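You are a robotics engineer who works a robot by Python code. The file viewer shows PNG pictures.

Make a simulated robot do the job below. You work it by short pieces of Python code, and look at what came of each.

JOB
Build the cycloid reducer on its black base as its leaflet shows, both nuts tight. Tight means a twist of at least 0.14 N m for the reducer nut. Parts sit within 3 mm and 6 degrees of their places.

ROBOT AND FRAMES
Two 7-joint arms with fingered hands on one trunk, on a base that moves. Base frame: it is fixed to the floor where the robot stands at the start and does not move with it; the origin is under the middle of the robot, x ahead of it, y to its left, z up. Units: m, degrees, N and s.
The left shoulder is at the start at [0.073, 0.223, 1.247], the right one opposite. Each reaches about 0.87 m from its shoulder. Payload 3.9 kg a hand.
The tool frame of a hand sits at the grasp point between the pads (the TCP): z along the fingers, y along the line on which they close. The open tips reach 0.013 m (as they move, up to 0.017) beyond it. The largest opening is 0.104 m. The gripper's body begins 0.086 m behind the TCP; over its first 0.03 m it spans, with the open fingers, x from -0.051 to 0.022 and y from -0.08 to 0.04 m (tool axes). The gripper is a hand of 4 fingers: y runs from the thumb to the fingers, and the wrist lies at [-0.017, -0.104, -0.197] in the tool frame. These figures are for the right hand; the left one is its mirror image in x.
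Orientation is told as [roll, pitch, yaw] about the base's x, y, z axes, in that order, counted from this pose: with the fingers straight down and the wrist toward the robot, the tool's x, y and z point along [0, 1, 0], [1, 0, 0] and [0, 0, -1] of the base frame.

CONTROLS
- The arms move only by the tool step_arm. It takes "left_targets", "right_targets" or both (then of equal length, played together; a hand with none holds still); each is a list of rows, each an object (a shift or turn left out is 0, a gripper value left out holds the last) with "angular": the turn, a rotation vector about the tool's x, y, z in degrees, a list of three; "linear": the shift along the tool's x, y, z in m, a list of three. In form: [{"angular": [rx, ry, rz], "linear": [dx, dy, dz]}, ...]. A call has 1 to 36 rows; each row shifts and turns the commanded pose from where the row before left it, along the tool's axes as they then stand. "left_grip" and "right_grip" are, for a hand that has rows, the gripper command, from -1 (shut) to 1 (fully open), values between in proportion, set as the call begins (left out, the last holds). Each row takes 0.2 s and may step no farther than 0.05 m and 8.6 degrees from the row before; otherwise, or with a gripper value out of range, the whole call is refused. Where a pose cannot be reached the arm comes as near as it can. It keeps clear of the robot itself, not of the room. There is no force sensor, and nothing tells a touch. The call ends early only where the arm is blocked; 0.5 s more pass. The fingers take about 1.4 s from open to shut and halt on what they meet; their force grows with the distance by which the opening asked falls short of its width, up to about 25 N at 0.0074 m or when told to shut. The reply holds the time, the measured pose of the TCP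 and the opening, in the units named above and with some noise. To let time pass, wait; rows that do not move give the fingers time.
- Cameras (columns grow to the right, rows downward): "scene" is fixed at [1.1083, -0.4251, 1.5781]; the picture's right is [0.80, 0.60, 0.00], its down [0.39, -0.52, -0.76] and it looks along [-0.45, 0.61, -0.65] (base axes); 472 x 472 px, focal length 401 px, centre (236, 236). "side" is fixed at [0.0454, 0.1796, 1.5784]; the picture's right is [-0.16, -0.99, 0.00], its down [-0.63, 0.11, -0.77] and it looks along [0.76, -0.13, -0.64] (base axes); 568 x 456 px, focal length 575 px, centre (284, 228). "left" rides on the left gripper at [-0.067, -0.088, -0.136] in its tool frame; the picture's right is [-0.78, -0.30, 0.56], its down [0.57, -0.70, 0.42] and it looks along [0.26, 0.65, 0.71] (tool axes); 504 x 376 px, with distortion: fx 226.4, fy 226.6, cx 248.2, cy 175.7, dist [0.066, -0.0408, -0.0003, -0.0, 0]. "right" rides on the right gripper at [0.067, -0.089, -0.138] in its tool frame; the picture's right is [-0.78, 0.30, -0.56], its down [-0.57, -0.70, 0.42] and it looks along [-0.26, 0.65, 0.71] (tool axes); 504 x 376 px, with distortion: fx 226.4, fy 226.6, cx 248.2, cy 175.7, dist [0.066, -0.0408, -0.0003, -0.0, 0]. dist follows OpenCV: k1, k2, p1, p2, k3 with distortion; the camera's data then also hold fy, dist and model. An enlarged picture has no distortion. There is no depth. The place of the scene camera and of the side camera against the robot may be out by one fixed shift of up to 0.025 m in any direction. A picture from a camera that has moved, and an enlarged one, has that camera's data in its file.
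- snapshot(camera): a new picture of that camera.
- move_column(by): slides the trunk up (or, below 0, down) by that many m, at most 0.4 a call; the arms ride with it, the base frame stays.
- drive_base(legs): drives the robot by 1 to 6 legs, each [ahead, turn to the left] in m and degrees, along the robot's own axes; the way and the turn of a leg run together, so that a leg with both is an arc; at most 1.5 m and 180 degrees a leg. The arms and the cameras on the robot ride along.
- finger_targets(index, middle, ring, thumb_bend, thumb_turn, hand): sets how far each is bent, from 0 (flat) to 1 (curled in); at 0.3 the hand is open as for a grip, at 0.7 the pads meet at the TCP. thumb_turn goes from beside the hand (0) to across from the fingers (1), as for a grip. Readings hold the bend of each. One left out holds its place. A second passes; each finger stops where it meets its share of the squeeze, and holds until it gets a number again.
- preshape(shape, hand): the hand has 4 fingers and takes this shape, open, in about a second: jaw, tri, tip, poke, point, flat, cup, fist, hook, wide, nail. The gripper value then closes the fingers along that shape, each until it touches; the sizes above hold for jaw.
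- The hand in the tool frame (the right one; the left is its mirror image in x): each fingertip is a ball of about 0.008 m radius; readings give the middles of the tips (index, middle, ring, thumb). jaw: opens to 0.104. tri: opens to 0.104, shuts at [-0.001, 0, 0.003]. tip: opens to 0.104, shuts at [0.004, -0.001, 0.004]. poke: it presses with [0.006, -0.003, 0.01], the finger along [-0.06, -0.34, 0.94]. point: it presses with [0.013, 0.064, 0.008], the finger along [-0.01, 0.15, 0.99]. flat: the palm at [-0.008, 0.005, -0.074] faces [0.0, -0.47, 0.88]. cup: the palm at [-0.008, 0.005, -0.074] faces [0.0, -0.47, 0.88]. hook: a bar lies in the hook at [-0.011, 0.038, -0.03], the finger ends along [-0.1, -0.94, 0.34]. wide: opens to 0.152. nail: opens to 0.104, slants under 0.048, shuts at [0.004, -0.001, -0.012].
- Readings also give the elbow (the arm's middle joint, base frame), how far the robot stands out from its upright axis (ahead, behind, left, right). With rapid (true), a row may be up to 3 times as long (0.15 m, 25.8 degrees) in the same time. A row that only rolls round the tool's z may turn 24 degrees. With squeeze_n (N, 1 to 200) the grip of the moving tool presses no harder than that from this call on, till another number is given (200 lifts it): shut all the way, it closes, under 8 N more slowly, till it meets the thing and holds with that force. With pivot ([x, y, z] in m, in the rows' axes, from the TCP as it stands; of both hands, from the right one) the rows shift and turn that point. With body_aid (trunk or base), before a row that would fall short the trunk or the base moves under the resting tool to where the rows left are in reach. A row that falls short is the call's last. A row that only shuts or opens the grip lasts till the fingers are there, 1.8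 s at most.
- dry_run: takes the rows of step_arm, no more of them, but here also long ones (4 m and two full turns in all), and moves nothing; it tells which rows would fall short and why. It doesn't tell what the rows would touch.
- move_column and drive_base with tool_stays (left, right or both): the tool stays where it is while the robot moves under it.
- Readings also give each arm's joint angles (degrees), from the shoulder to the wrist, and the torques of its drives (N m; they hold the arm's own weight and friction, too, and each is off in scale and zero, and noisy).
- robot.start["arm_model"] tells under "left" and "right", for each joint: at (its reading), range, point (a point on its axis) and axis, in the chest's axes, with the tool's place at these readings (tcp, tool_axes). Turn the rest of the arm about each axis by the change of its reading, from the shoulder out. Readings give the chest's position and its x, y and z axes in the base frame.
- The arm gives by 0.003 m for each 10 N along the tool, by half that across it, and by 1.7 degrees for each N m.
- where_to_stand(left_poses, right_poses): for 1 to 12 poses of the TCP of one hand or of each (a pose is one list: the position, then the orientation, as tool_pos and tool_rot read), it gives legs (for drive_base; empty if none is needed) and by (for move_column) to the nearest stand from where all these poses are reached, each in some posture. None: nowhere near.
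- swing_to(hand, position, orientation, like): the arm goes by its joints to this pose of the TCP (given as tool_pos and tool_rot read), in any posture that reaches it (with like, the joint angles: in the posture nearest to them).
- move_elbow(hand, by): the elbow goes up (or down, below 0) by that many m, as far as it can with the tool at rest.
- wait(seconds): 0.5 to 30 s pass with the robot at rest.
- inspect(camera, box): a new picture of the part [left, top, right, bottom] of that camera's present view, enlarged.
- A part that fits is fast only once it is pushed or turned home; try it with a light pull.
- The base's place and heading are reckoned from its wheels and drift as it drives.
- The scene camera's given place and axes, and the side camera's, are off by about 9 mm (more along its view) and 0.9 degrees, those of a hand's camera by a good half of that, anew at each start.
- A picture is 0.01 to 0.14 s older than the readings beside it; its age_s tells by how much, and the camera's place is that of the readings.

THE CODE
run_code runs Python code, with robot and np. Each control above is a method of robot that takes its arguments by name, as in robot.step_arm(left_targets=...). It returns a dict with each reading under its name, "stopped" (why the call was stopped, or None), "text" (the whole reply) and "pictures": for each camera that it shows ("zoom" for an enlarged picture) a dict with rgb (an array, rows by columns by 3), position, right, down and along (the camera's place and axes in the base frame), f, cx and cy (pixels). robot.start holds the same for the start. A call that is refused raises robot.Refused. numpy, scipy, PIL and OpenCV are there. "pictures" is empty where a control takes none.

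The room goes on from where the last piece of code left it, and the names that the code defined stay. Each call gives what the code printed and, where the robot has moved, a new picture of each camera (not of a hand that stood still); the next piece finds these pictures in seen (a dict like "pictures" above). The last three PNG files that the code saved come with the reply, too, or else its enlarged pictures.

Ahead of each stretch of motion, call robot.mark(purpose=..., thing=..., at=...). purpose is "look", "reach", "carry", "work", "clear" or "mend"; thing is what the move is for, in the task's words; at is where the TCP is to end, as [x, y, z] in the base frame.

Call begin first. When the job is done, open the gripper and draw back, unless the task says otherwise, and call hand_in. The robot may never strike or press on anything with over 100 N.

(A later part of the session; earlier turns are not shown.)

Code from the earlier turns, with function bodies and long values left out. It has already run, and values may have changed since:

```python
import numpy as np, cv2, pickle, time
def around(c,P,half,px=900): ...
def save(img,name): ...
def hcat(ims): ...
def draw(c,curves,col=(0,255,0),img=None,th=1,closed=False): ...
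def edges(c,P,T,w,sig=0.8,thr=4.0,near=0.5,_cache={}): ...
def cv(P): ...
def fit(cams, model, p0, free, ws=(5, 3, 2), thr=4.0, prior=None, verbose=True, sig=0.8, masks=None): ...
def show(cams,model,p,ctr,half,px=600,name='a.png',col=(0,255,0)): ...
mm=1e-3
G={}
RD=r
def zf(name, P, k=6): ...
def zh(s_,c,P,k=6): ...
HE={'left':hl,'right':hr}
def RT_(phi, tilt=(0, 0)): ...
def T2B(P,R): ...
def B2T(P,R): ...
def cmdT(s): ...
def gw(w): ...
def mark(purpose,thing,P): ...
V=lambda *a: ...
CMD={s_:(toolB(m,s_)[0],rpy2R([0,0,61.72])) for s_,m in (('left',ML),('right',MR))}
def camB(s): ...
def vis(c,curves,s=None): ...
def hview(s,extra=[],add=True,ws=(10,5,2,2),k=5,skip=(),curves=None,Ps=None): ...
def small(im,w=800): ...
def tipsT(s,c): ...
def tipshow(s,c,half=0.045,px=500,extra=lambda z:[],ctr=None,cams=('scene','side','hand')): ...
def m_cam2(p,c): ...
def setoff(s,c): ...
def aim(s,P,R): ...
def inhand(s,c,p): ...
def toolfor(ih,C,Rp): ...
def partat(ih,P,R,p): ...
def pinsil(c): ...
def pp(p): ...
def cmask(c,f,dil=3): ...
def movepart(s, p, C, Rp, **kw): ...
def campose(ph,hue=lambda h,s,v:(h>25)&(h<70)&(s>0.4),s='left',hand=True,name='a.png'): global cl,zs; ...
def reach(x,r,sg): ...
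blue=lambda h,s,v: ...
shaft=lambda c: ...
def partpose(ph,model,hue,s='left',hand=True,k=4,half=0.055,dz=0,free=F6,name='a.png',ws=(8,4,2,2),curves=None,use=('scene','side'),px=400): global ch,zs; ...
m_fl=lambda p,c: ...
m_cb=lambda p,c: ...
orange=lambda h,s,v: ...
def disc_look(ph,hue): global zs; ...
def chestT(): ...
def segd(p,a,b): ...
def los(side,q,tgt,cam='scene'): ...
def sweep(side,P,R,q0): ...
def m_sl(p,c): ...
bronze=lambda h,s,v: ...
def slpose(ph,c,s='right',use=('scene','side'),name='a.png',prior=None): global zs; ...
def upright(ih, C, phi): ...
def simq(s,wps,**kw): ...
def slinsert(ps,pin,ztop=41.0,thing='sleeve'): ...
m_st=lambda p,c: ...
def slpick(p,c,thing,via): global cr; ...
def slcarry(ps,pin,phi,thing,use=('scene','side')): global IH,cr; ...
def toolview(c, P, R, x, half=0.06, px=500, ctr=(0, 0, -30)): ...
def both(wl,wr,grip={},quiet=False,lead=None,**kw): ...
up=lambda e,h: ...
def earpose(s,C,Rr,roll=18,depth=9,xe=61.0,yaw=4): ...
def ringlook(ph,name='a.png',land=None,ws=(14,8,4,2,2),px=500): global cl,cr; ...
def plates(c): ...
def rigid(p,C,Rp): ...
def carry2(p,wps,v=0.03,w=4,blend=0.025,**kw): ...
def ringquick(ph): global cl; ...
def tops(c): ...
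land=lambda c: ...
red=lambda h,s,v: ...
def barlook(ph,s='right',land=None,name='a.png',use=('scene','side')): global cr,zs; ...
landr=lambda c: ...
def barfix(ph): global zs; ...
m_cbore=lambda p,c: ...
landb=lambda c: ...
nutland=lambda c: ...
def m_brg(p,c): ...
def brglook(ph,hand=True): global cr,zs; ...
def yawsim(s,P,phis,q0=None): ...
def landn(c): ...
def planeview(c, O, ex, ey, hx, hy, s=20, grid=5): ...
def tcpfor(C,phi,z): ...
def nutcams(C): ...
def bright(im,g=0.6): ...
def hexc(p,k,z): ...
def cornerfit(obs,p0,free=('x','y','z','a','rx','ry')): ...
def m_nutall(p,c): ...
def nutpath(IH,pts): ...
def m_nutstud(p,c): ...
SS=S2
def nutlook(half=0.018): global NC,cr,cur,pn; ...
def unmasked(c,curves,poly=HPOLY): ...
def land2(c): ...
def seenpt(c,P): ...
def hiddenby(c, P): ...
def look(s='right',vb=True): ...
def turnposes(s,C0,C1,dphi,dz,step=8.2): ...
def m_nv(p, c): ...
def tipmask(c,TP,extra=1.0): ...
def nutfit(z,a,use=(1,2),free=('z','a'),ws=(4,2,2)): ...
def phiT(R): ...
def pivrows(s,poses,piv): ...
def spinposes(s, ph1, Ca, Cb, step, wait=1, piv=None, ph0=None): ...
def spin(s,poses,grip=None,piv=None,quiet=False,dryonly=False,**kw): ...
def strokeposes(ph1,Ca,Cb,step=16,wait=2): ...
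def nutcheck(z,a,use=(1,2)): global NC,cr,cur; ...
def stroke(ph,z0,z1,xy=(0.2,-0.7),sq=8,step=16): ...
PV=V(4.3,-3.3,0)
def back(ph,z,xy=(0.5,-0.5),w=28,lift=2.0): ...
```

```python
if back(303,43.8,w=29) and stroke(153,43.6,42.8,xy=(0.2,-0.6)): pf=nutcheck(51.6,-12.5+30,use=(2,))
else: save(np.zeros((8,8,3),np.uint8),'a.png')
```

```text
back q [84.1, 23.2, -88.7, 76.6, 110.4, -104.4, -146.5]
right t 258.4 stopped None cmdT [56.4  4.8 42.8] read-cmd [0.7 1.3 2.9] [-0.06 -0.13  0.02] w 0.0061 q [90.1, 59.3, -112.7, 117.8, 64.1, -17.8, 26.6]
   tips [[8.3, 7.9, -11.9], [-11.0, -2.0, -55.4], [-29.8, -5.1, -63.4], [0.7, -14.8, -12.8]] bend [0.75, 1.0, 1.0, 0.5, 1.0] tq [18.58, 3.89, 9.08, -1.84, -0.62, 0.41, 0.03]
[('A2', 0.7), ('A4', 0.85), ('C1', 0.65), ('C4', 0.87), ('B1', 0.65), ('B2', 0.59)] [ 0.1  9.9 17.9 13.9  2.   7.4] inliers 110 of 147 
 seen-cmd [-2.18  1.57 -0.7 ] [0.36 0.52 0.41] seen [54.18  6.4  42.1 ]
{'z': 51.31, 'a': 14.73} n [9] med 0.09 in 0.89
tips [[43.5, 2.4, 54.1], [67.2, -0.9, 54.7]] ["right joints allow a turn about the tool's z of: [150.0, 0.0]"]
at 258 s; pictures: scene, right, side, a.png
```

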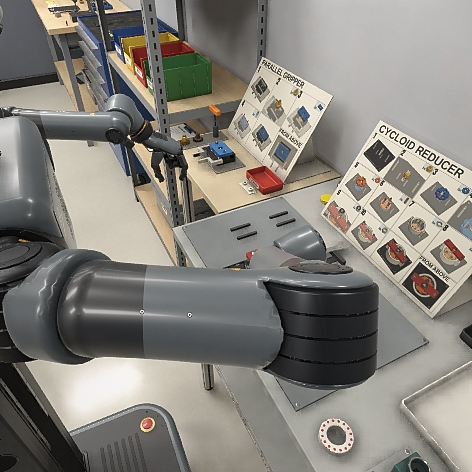

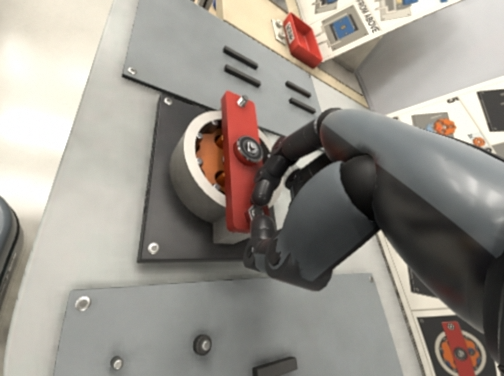

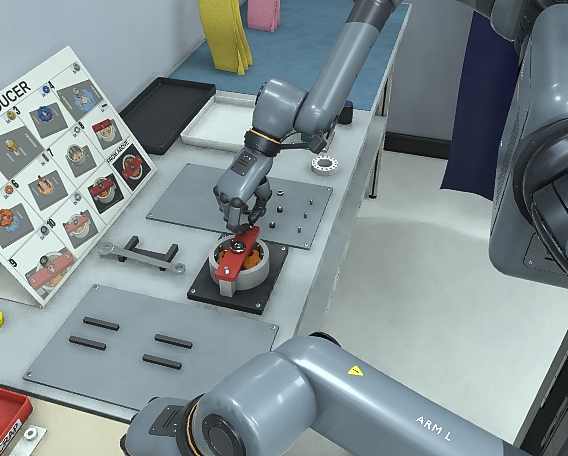

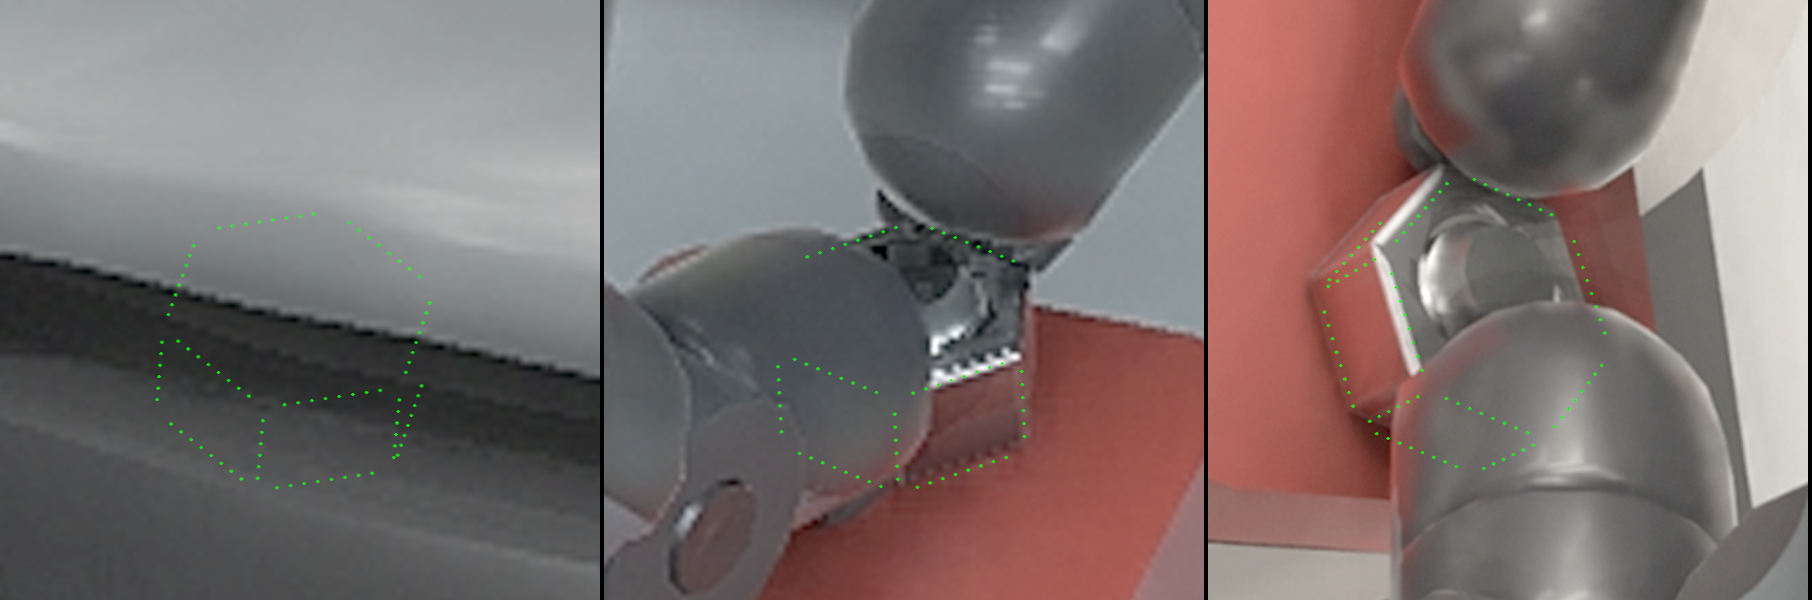

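```python
def lagfit(z=51.55,a0=None,name='a.png',vb=True):
    # the nut as the hand camera sees it, the camera placed by the commanded pose
    Pc,Rc=cmdT('right'); ph=phiT(Rc); cB=camB('right'); c=cB.at(Pc+Rc@HE['right'][0],HE['right'][1]@Rc.T)
    C=SS+V(0,0,z-2); ch=zh('right',c,C,6)
    tp=np.array(RD['right_fingertips'])@Rc.T+Pc; m=tipmask(ch,tp,0.6); res_=[]
    for da in ((-8,0,8,16,24) if a0 is None else a0):
        for dx,dy in ((0,0),(1.2,0),(-1.2,0),(0,1.2),(0,-1.2)):
            p=dict(G['nut1'],x=SS[0]*1000+dx,y=SS[1]*1000+dy,z=z,a=ph-76.5+da,rx=0,ry=0)
            try: p=fit([ch],m_nv,p,['x','y','a'],ws=(8,4,2),masks=[m],verbose=False,thr=2.5)
            except Exception as e: continue
            L=[cv(q) for q in m_nv(p,ch)]; Pp=np.vstack([l[0] for l in L]); Tt=np.vstack([l[1] for l in L])
            uv,n,ok=edges(ch,Pp,Tt,2,thr=2.5); u=ch.proj(Pp).astype(int); ok&=m[np.clip(u[:,1],0,m.shape[0]-1),np.clip(u[:,0],0,m.shape[1]-1)]
            res_.append(((ok&(np.abs(((ch.proj(Pp)-uv)*n).sum(1))<1.0)).sum(),p))
    res_.sort(key=lambda t:-t[0]); sc,p=res_[0]
    if vb: print('phi',round(ph,1),'nut a',round(p['a'],1),'lag',round(p['a']-ph+76.5,1),'xy-stud',round(p['x']-SS[0]*1000,2),round(p['y']-SS[1]*1000,2),'score',sc,[(s_,round(q['a']-ph+76.5,1)) for s_,q in res_[1:5]])
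    cd=zf('side',C,6)
    save(hcat([bright(show([ch],m_nv,p,C,0.018,600,None)),bright(around(cd,C,0.018,600).img)]),name); return p
p=lagfit(name='b.png')
def twist(dphi,dz=0,sq=None,grip=None,wait=0,step=7,xy=(0,0)):
    P,R=cmdT('right'); C=P+R@PV; ph0=phiT(R); n=max(1,int(np.ceil(abs(dphi)/step))); ps=[]
    C1=C+V(xy[0],xy[1],dz)
    if wait: ps+=[T2B(C+(C1-C)*(i+1)/wait-R@PV,R) for i in range(wait)]
    for i in range(n):
        Rn=RT_(ph0+dphi*(i+1)/n); Cn=C1 if wait else C+(C1-C)*(i+1)/n; ps.append(T2B(Cn-Rn@PV,Rn))
    mark('work','nut',B2T(*ps[-1])[0]); kw={} if sq is None else dict(squeeze_n=sq)
    return spin('right',ps,grip=grip,**kw)
twist(-30,dz=-3,sq=20,grip=-1,wait=2)
p=lagfit()
```

```text
phi 153.0 nut a 76.0 lag -0.5 xy-stud 0.72 -1.43 score 29 [(np.int64(28), np.float64(-0.5)), (np.int64(23), np.float64(-5.3)), (np.int64(21), np.float64(-2.1)), (np.int64(20), np.float64(2.9))]
right t 260.2 stopped None cmdT [59.2  4.6 39.8] read-cmd [-0.2  1.3  5. ] [ 0.4   0.23 -0.08] w 0.0057 q [70.0, 61.0, -95.6, 122.8, 31.1, -43.4, 68.9]
   tips [[7.8, 8.3, -11.2], [-10.7, -1.6, -56.9], [-30.3, -3.8, -65.0], [0.7, -14.8, -12.8]] bend [0.75, 1.0, 1.0, 0.5, 1.0] tq [13.99, 2.51, 7.47, 1.35, -0.44, 0.06, 0.08]
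phi 123.0 nut a 44.8 lag -1.7 xy-stud 0.64 1.02 score 17 [(np.int64(17), np.float64(6.5)), (np.int64(16), np.float64(-1.5)), (np.int64(16), np.float64(-1.0)), (np.int64(16), np.float64(-2.2))]
at 260 s; pictures: scene, right, side, b.png, a.png
```

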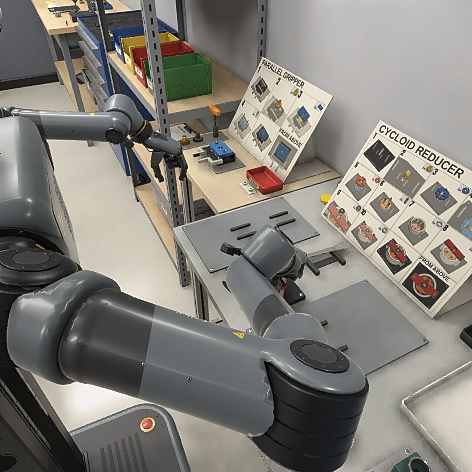

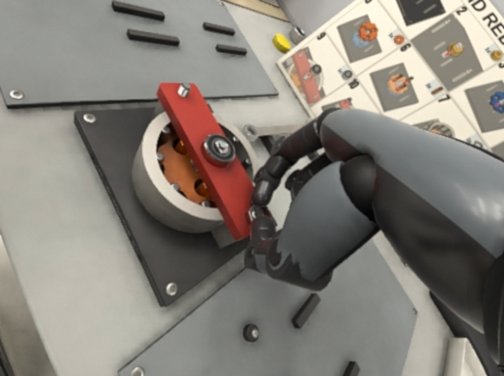

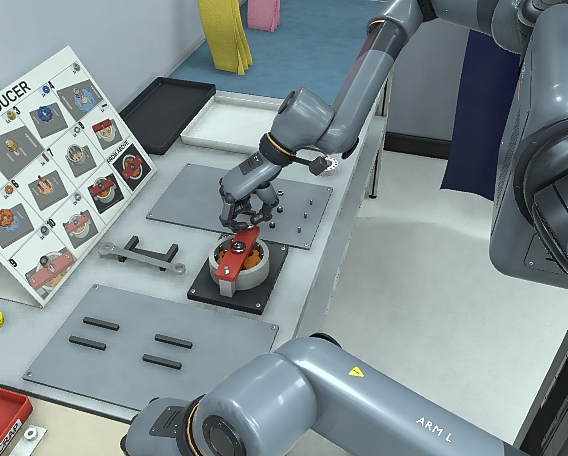

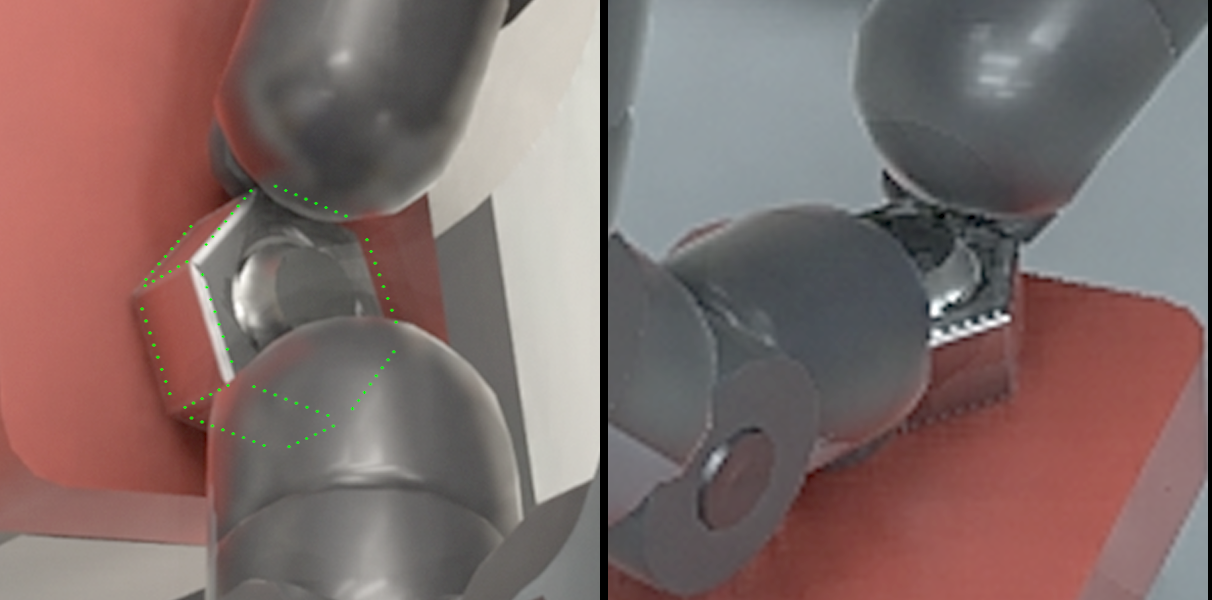

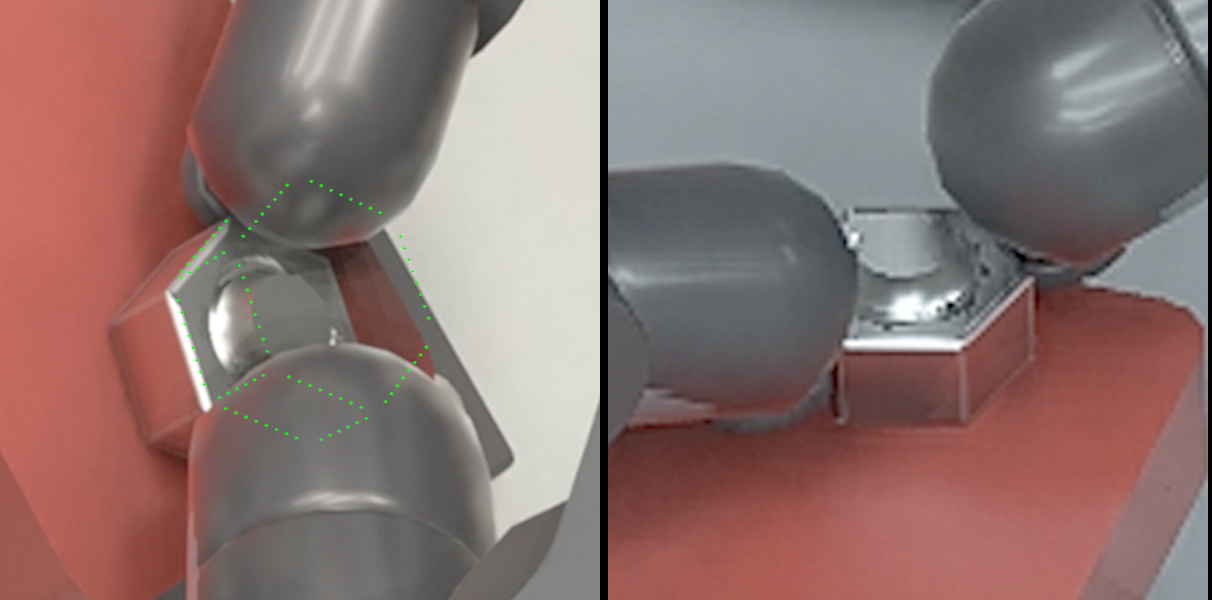

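```python
def sidefit(a0,z=51.55,name='a.png',cam='side',span=(-15,-8,0,8,15,22,30)):
    C=SS+V(0,0,z-2); cd=zf(cam,C,6); Pc,Rc=cmdT('right')
    Pc=Pc.copy(); Pc[2]=max(Pc[2],43*mm)
    tp=np.array(RD['right_fingertips'])@Rc.T+Pc; m=tipmask(cd,tp,0.6); res_=[]
    for da in span:
        p=dict(G['nut1'],x=SS[0]*1000,y=SS[1]*1000,z=z,a=a0+da,rx=0,ry=0)
        try: p=fit([cd],m_nv,p,['a','z'],ws=(3,2),masks=[m],verbose=False,thr=2.5,prior={'z':0.3})
        except Exception as e: continue
        L=[cv(q) for q in m_nv(p,cd)]; Pp=np.vstack([l[0] for l in L]); Tt=np.vstack([l[1] for l in L])
        uv,n,ok=edges(cd,Pp,Tt,2,thr=2.5); u=cd.proj(Pp).astype(int); ok&=m[np.clip(u[:,1],0,m.shape[0]-1),np.clip(u[:,0],0,m.shape[1]-1)]
        res_.append((int((ok&(np.abs(((cd.proj(Pp)-uv)*n).sum(1))<0.8)).sum()),p))
    res_.sort(key=lambda t:-t[0]); sc,p=res_[0]; ph=phiT(Rc)
    print('phi',round(ph,1),'nut a',round(p['a'],1),'z',round(p['z'],2),'lag',round((p['a']-ph+76.5+20)%60-20,1),[(s_,round(float(q['a']),1)) for s_,q in res_[:4]])
    cB=camB('right'); c=cB.at(Pc+Rc@HE['right'][0],HE['right'][1]@Rc.T); ch=zh('right',c,C,6)
    save(hcat([bright(around(ch,C,0.018,600).img),bright(show([cd],m_nv,p,C,0.018,600,None))]),name); return p
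p=sidefit(47,name='b.png')
twist(-30)
p=sidefit(17)
```

```text
phi 123.0 nut a 55.0 z 51.25 lag 8.5 [(34, 55.0), (31, 43.1), (31, 46.9), (28, 53.3)]
right t 261.5 stopped None cmdT [61.5  3.  39.8] read-cmd [1.3 2.1 4.8] [0.37 0.08 0.22] w 0.0054 q [66.5, 54.0, -92.1, 123.9, 26.0, -69.4, 96.6]
   tips [[7.8, 8.3, -11.2], [-10.7, -1.6, -56.9], [-30.3, -3.8, -65.0], [0.7, -14.8, -12.8]] bend [0.75, 1.0, 1.0, 0.5, 1.0] tq [14.98, 2.6, 8.12, 1.95, -0.59, 0.21, 0.14]
phi 93.0 nut a 14.1 z 51.47 lag -2.4 [(41, 14.1), (41, 18.9), (40, 14.1), (39, 17.5)]
at 261 s; pictures: scene, right, side, b.png, a.png
```

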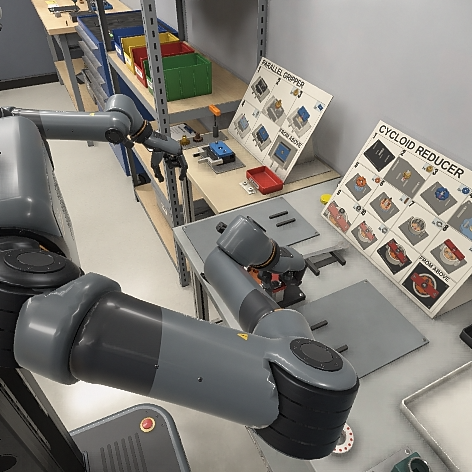

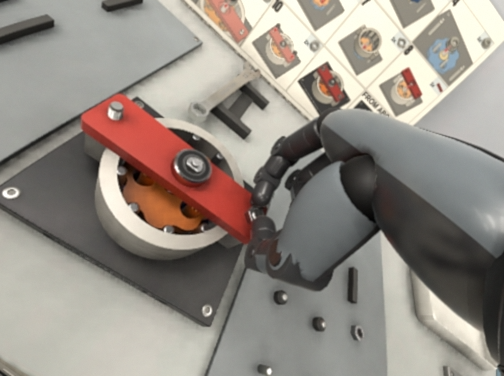

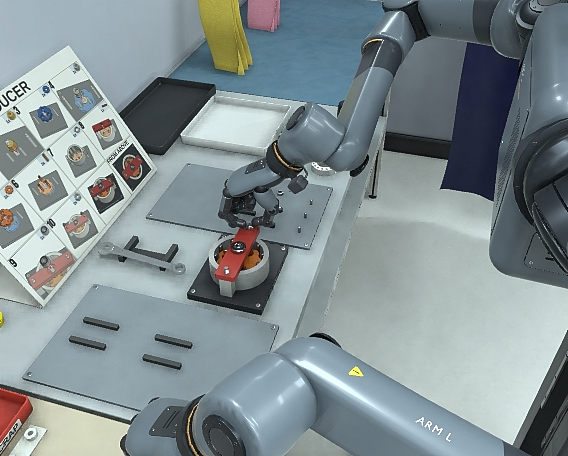

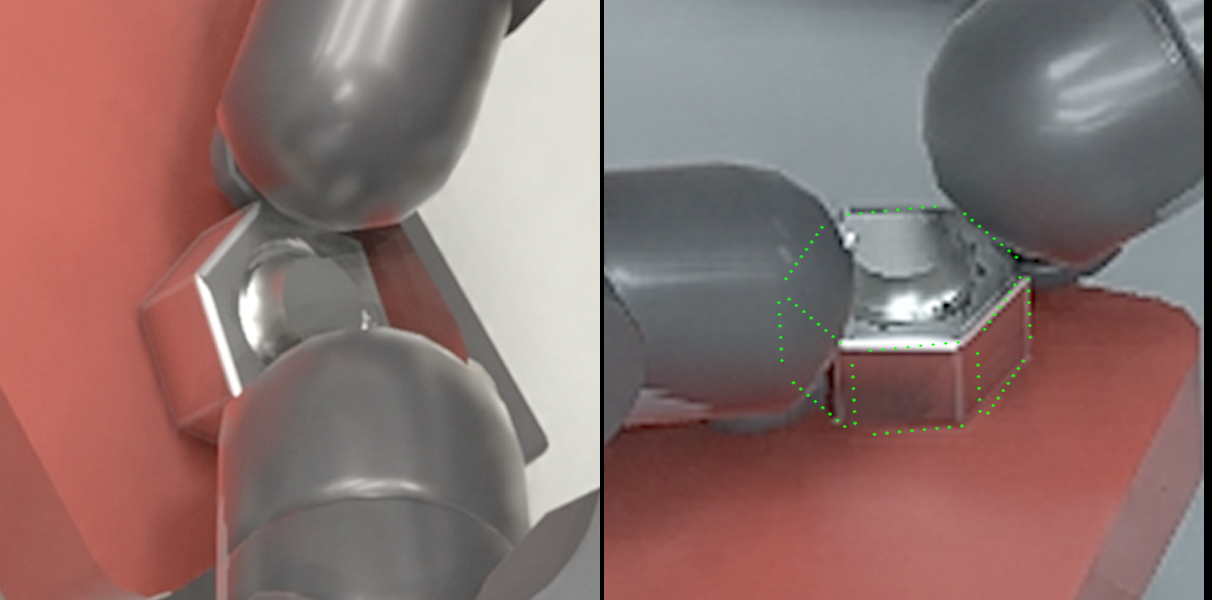

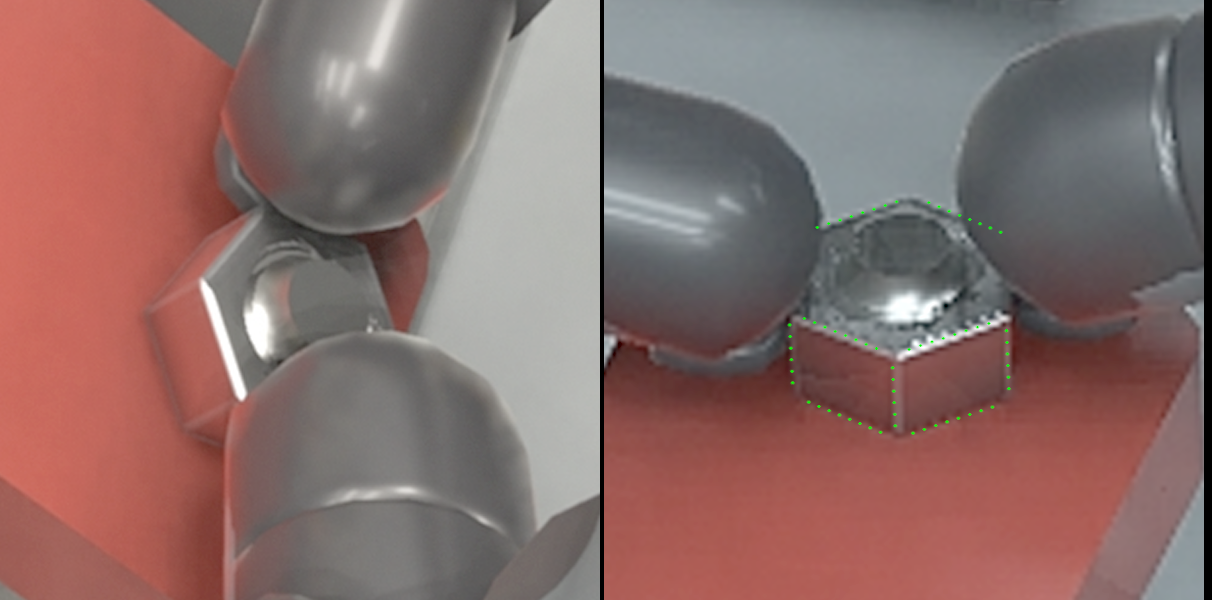

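```python
twist(-30)
p=sidefit(-13,span=(0,4,8,15,22,30))
```

```text
right t 262.8 stopped None cmdT [62.7  0.5 39.8] read-cmd [-0.6  1.4  5. ] [0.43 0.4  0.22] w 0.0053 q [64.3, 43.5, -87.5, 119.6, 31.7, -93.7, 119.5]
   tips [[7.8, 8.3, -11.2], [-10.7, -1.6, -56.9], [-30.3, -3.8, -65.0], [-1.3, -15.3, -13.2]] bend [0.75, 1.0, 1.0, 0.5, 1.0] tq [14.1, 1.72, 8.12, 2.39, -0.27, 0.18, 0.07]
phi 63.0 nut a -13.6 z 51.4 lag -0.1 [(49, -13.6), (47, -13.3), (47, -13.3), (41, -8.8)]
at 263 s; pictures: scene, right, side, a.png
```

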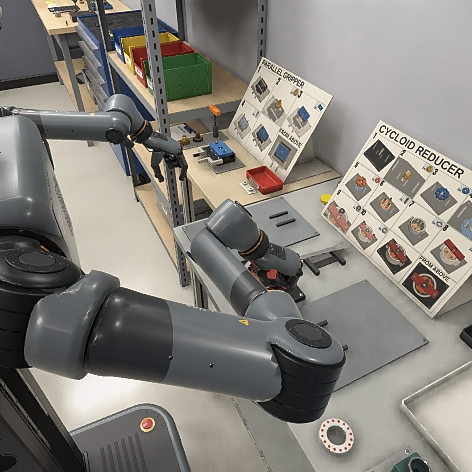

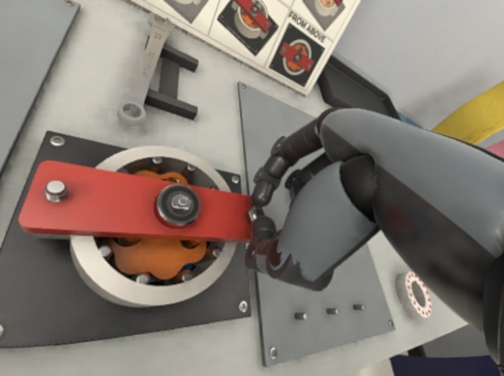

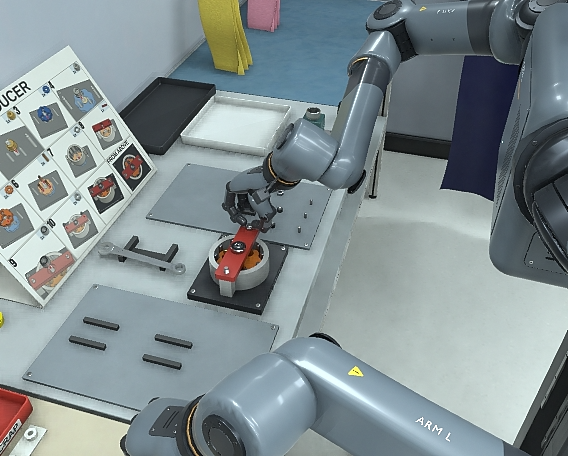

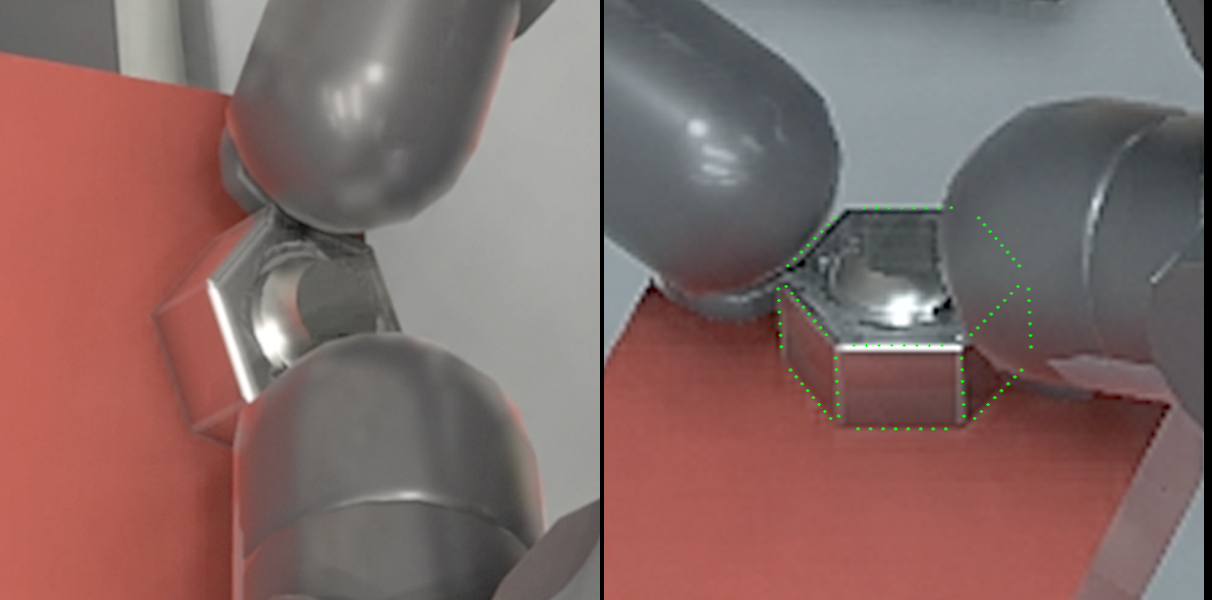

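```python
twist(-25)
p=sidefit(-38,span=(0,4,8,15,22,25))
```

```text
right t 263.9 stopped None cmdT [62.6 -1.9 39.8] read-cmd [0.6 0.7 5. ] [ 0.67  0.37 -0.18] w 0.0053 q [63.3, 34.5, -83.0, 111.9, 41.0, -109.1, 139.0]
   tips [[7.8, 8.3, -11.2], [-10.7, -1.6, -56.9], [-30.3, -3.8, -65.0], [-0.2, -14.5, -12.8]] bend [0.75, 1.0, 1.0, 0.5, 1.0] tq [15.64, 1.25, 8.91, 2.13, -0.58, 0.33, 0.16]
phi 38.0 nut a -38.7 z 51.4 lag -0.2 [(19, -38.7), (19, -38.5), (18, -38.5), (18, -37.9)]
at 264 s; pictures: scene, right, side, a.png
```

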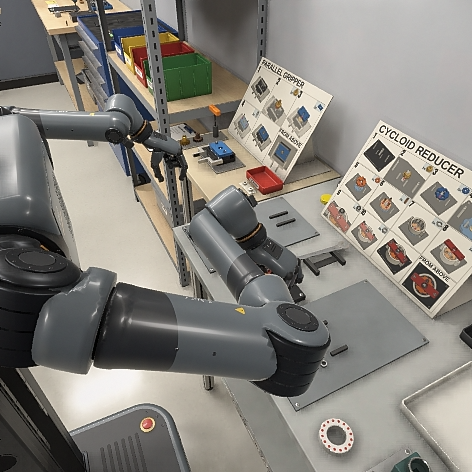

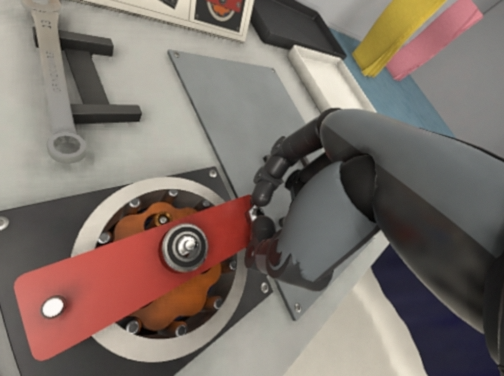

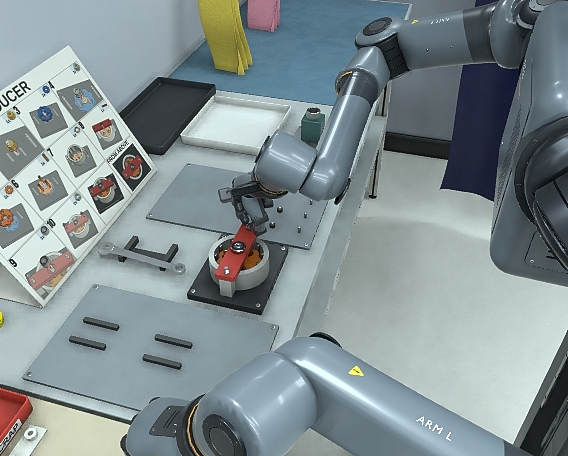

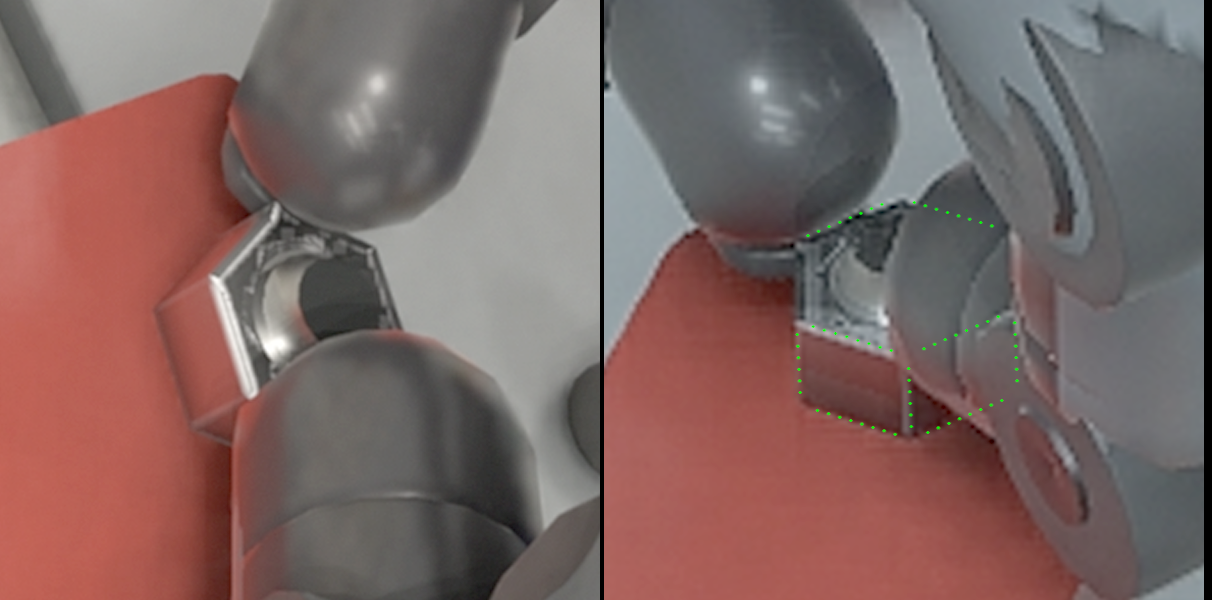

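```python
def back2(ph,z,xy=(0.3,-0.6),w=29,lift=2.0):
    P,R=cmdT('right'); C=P+R@PV; first=T2B(np.array([C[0],C[1],(z+0.5)*mm])-R@PV,R); old=CMD['right']; CMD['right']=first
    try: ps=[first]+spinposes('right',ph,SS+V(xy[0],xy[1],z+lift),SS+V(xy[0],xy[1],z),20.2)
    finally: CMD['right']=old
    rr=robot.dry_run(right_targets=pivrows('right',ps,PV),pivot=[float(x) for x in PV])['text']
    if not rr.startswith('every row'): print('DRY',rr[:600]); return False
    mark('work','nut',B2T(*ps[-1])[0]); r=spin('right',ps,grip=gw(w)); return not r['stopped']
back2(158,44.0)
cr,cur=look(); print(np.round(tipsT('right',cr)[[0,3]]*1000,1)); NC=nutcams(SS+V(0,0,50))
for use in ((1,),(2,)): pf=nutfit(51.4,-38.6,use)
save(small(draw(cr,cur),1000),'b.png')
```

```text
right t 266.3 stopped None cmdT [56.   4.7 44. ] read-cmd [-1.1  1.2  0.7] [-0.11 -0.01  0.22] w 0.0287 q [96.7, 56.8, -117.8, 116.5, 80.3, -13.2, 11.5]
   tips [[9.2, 22.8, -11.2], [-11.1, -3.9, -45.2], [-29.6, -6.5, -54.1], [1.2, -23.2, -13.8]] bend [0.7, 0.93, 0.95, 0.5, 1.0] tq [19.84, 3.37, 10.38, -2.15, -0.52, 0.46, 0.14]
[('A2', 0.71), ('A4', 0.87), ('C1', 0.49), ('C4', 0.88), ('B1', 0.64), ('B2', 0.63)] [ 3.3  9.  19.5 11.2  0.6  7.5] inliers 100 of 139 
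 seen-cmd [-2.96  2.24 -0.8 ] [0.49 0.52 0.43] seen [53.04  6.97 43.2 ]
[[28.6  6.7 54.6]
 [74.3 -2.8 56.7]]
{'z': 51.22, 'a': -39.45} n [61] med 0.37 in 0.67
{'z': 51.09, 'a': -43.25} n [14] med 0.3 in 0.93
at 266 s; pictures: scene, right, side, a.png, b.png
```

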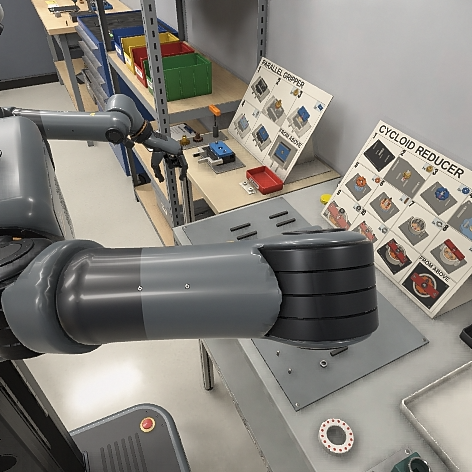

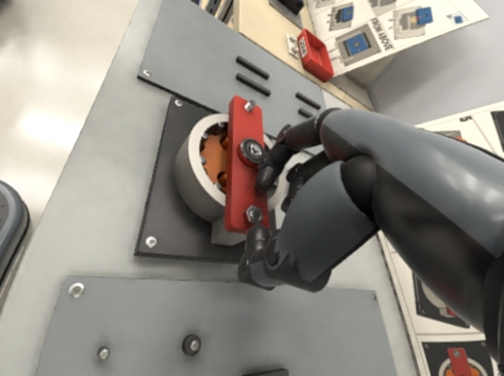

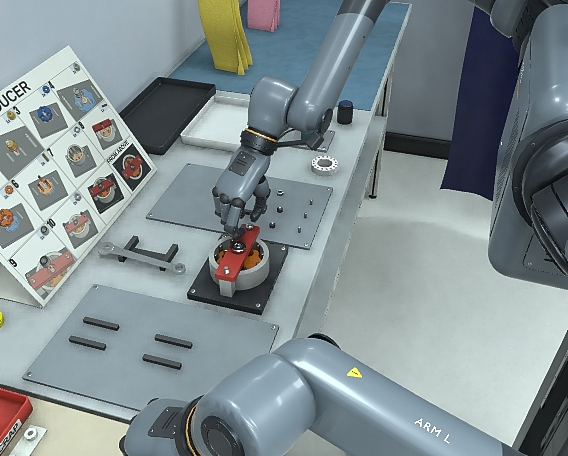

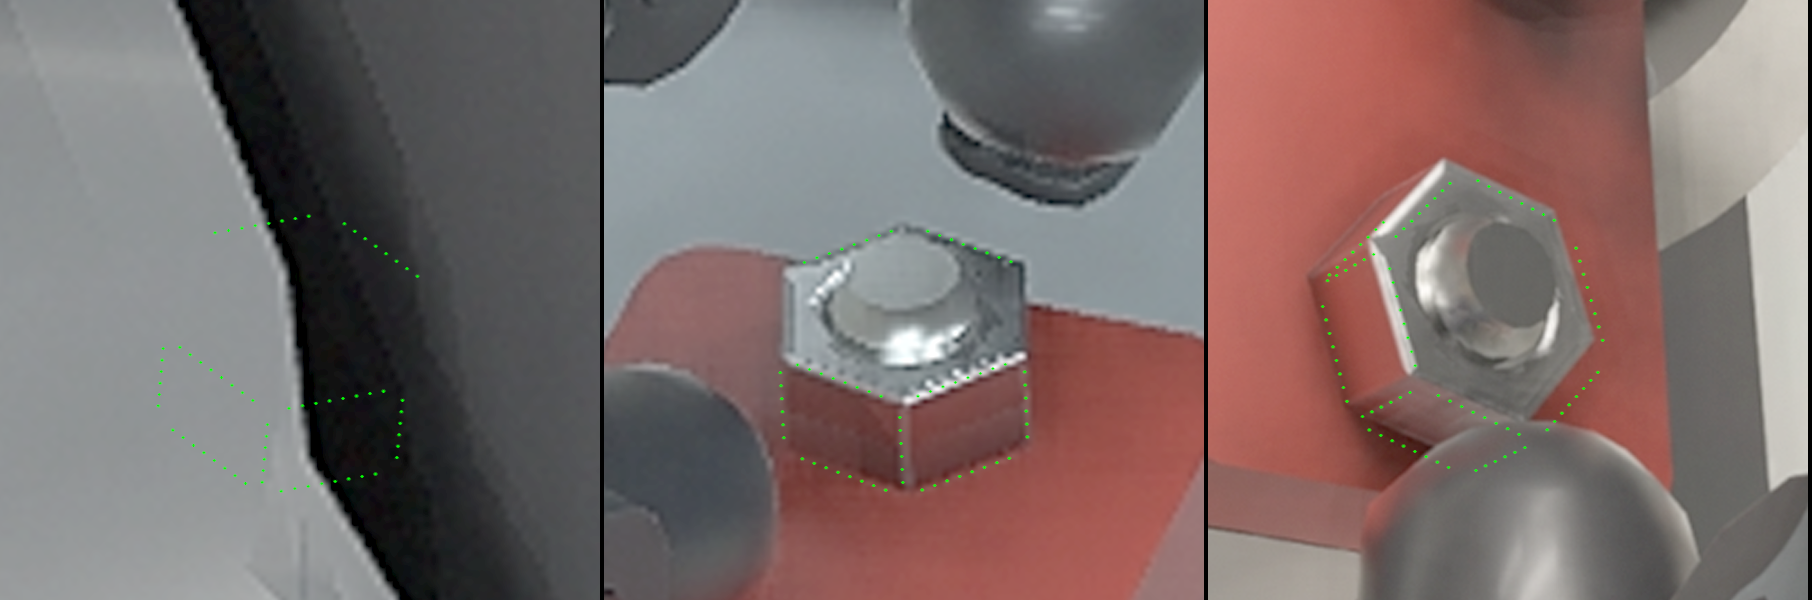

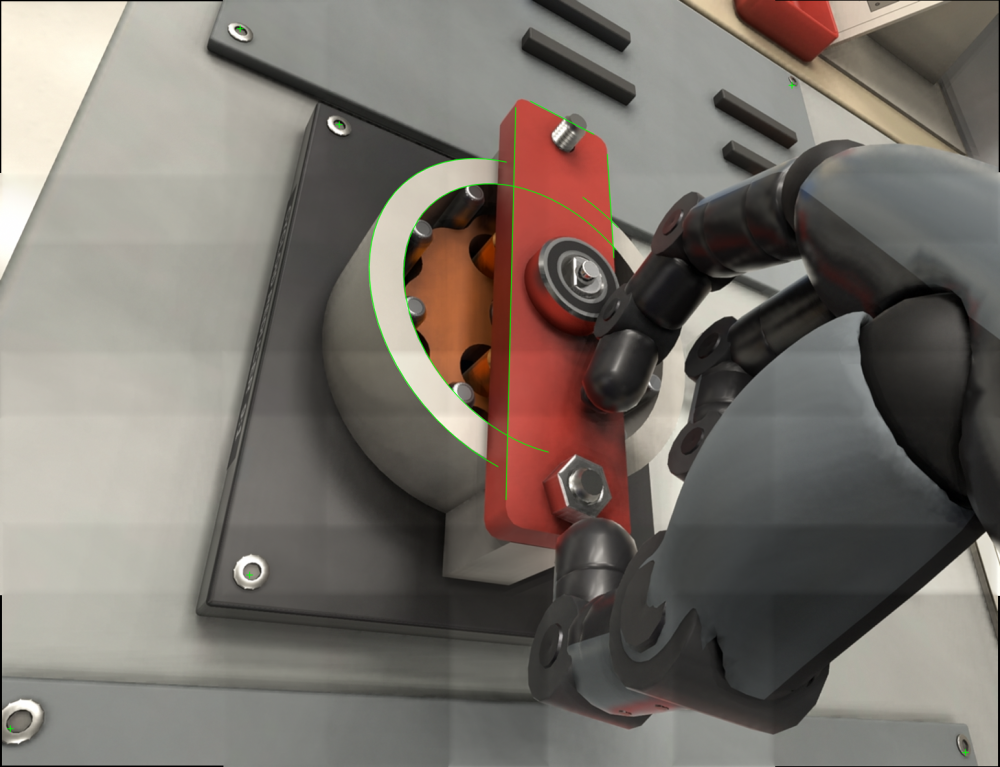

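```python
P,R=cmdT('right')
mark('work','nut',P)
spin('right',[T2B(P+V(0.8,-0.6,-0.3),R)]+[T2B(P+V(0.8,-0.6,-0.3),R)]*1,grip=-1,squeeze_n=20,quiet=True)
twist(-35,dz=-3.5,xy=(-0.5,0.3))
p=sidefit(46.5,z=51.15,span=(0,4,8,15,22,30))
```

```text
right t 268.6 stopped None cmdT [59.6  4.3 40.2] read-cmd [0.  1.2 3.7] [ 0.06  0.01 -0.18] w 0.0048 q [71.4, 61.0, -96.8, 122.7, 31.6, -43.2, 69.5]
   tips [[8.2, 8.0, -10.8], [-10.7, -4.4, -55.5], [-30.2, -5.5, -62.8], [0.6, -15.5, -12.2]] bend [0.75, 1.0, 1.0, 0.5, 1.0] tq [14.26, 4.12, 7.28, 1.08, -0.43, -0.15, 0.0]
phi 123.0 nut a 45.4 z 51.31 lag -1.1 [(41, 45.4), (41, 45.4), (41, 45.6), (38, 49.1)]
at 269 s; pictures: scene, right, side, a.png
```

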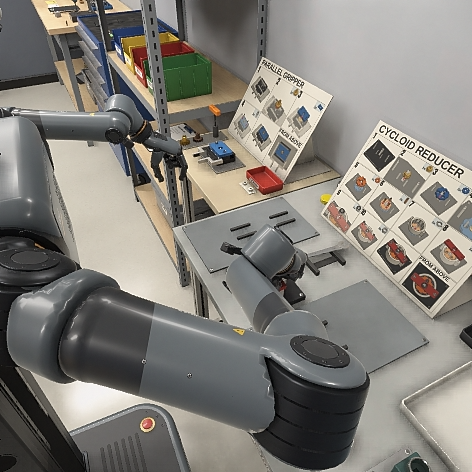

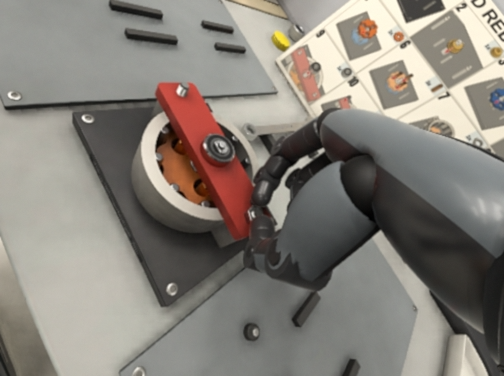

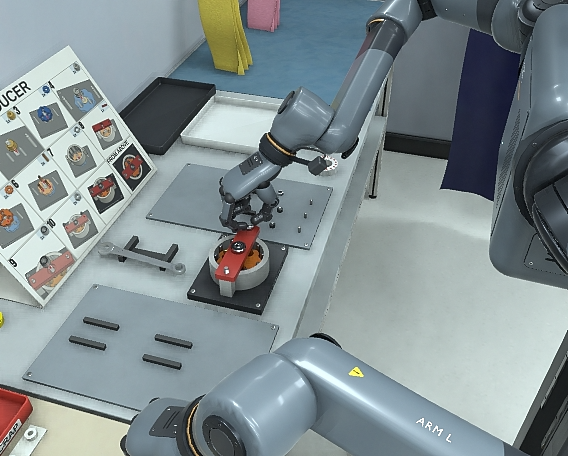

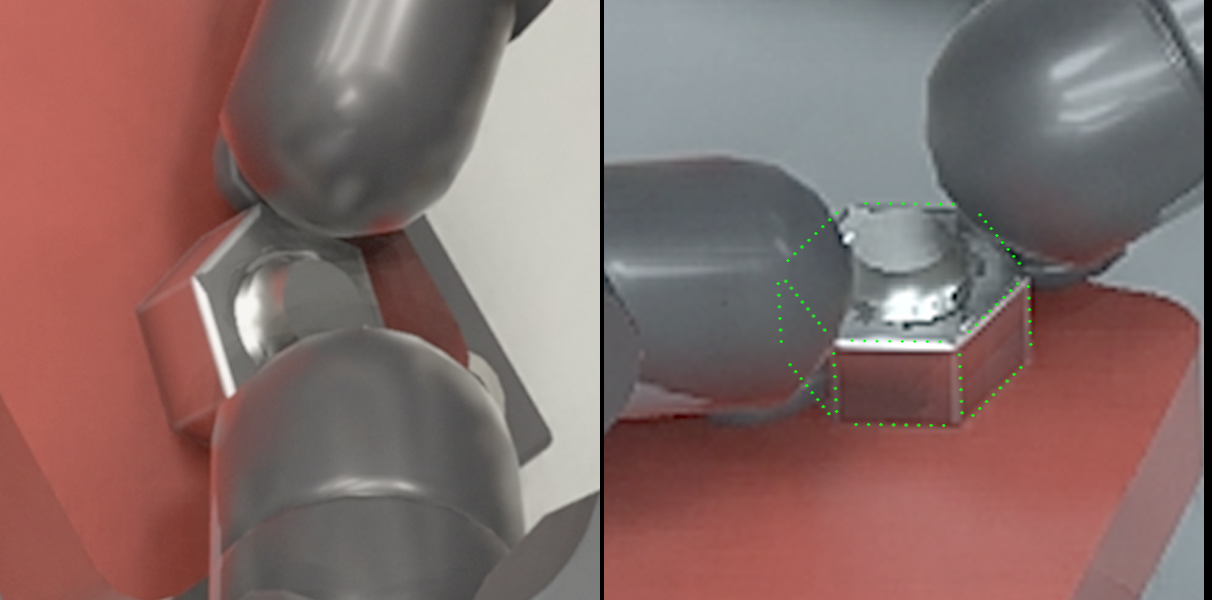

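```python
twist(-30)
p=sidefit(16,z=51.15,span=(0,4,8,15,22,30))
```

```text
right t 270.1 stopped None cmdT [61.9  2.7 40.2] read-cmd [-0.8  1.   4.7] [ 0.47  0.18 -0.08] w 0.0047 q [67.2, 54.3, -92.6, 124.1, 26.3, -69.3, 97.2]
   tips [[8.2, 8.0, -10.8], [-11.6, -2.9, -56.6], [-29.5, -5.0, -64.0], [0.6, -15.5, -12.2]] bend [0.75, 1.0, 1.0, 0.5, 1.0] tq [13.95, 4.23, 7.02, 1.48, -0.43, -0.4, -0.01]
phi 93.0 nut a 18.1 z 51.13 lag 1.6 [(40, 18.1), (40, 18.2), (39, 18.2), (37, 14.0)]
at 270 s; pictures: scene, right, side, a.png
```

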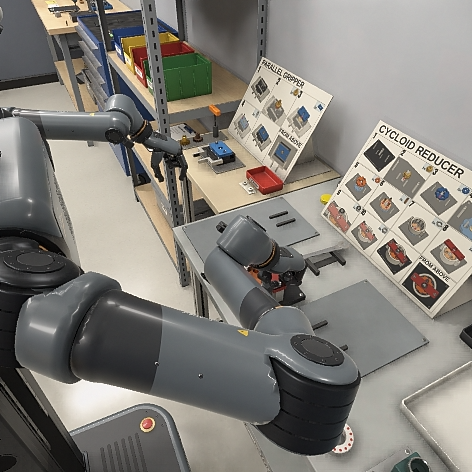

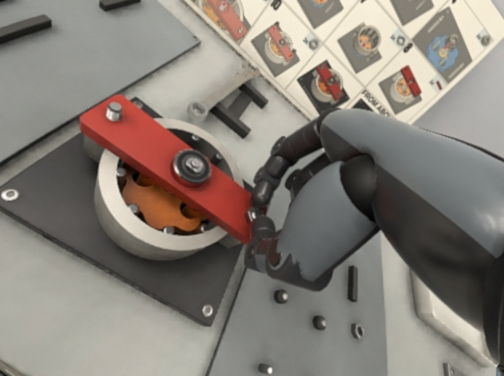

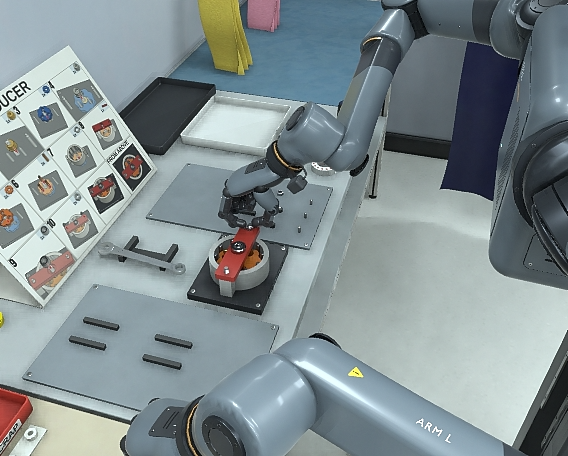

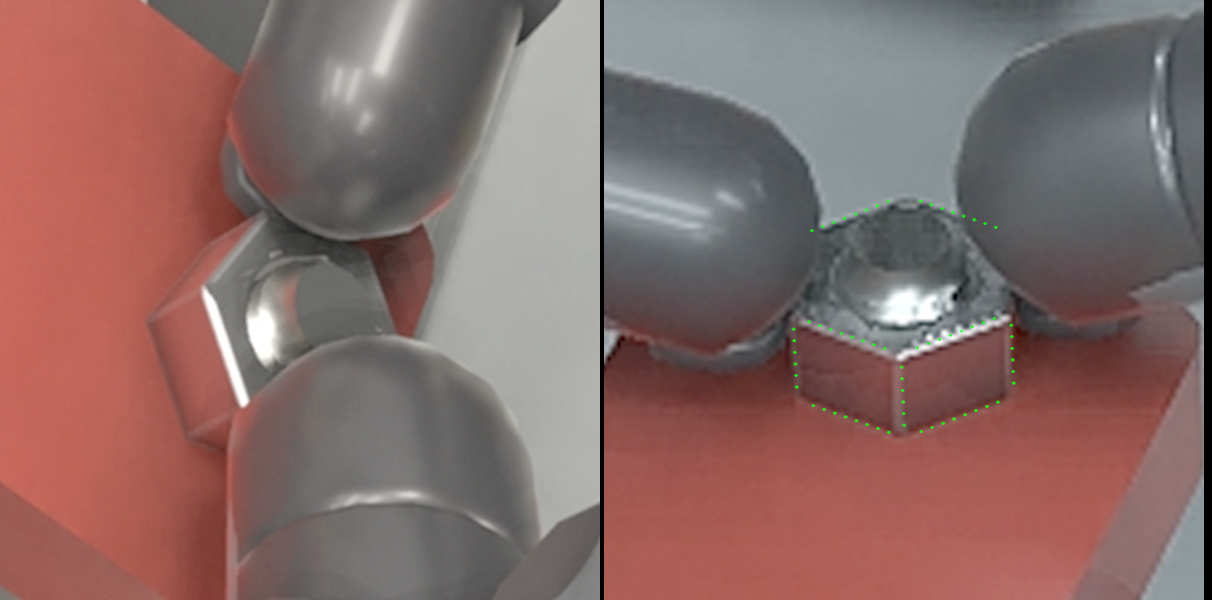

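```python
twist(-30)
p=sidefit(-14,z=51.15,span=(0,4,8,15,22,30))
```

```text
right t 271.5 stopped None cmdT [63.1  0.2 40.2] read-cmd [-2.1  2.2  4.9] [0.43 0.17 0.12] w 0.0045 q [65.3, 43.4, -88.5, 119.3, 32.4, -93.3, 120.3]
   tips [[8.2, 8.0, -10.8], [-10.8, -2.5, -58.5], [-30.4, -4.3, -65.3], [-3.0, -14.8, -13.7]] bend [0.75, 1.0, 1.0, 0.5, 1.0] tq [14.96, 4.26, 7.62, 0.98, -0.27, -0.39, -0.01]
phi 63.0 nut a -3.7 z 51.13 lag 9.8 [(50, -3.7), (50, -2.0), (49, -5.0), (49, -2.7)]
at 272 s; pictures: scene, right, side, a.png
```

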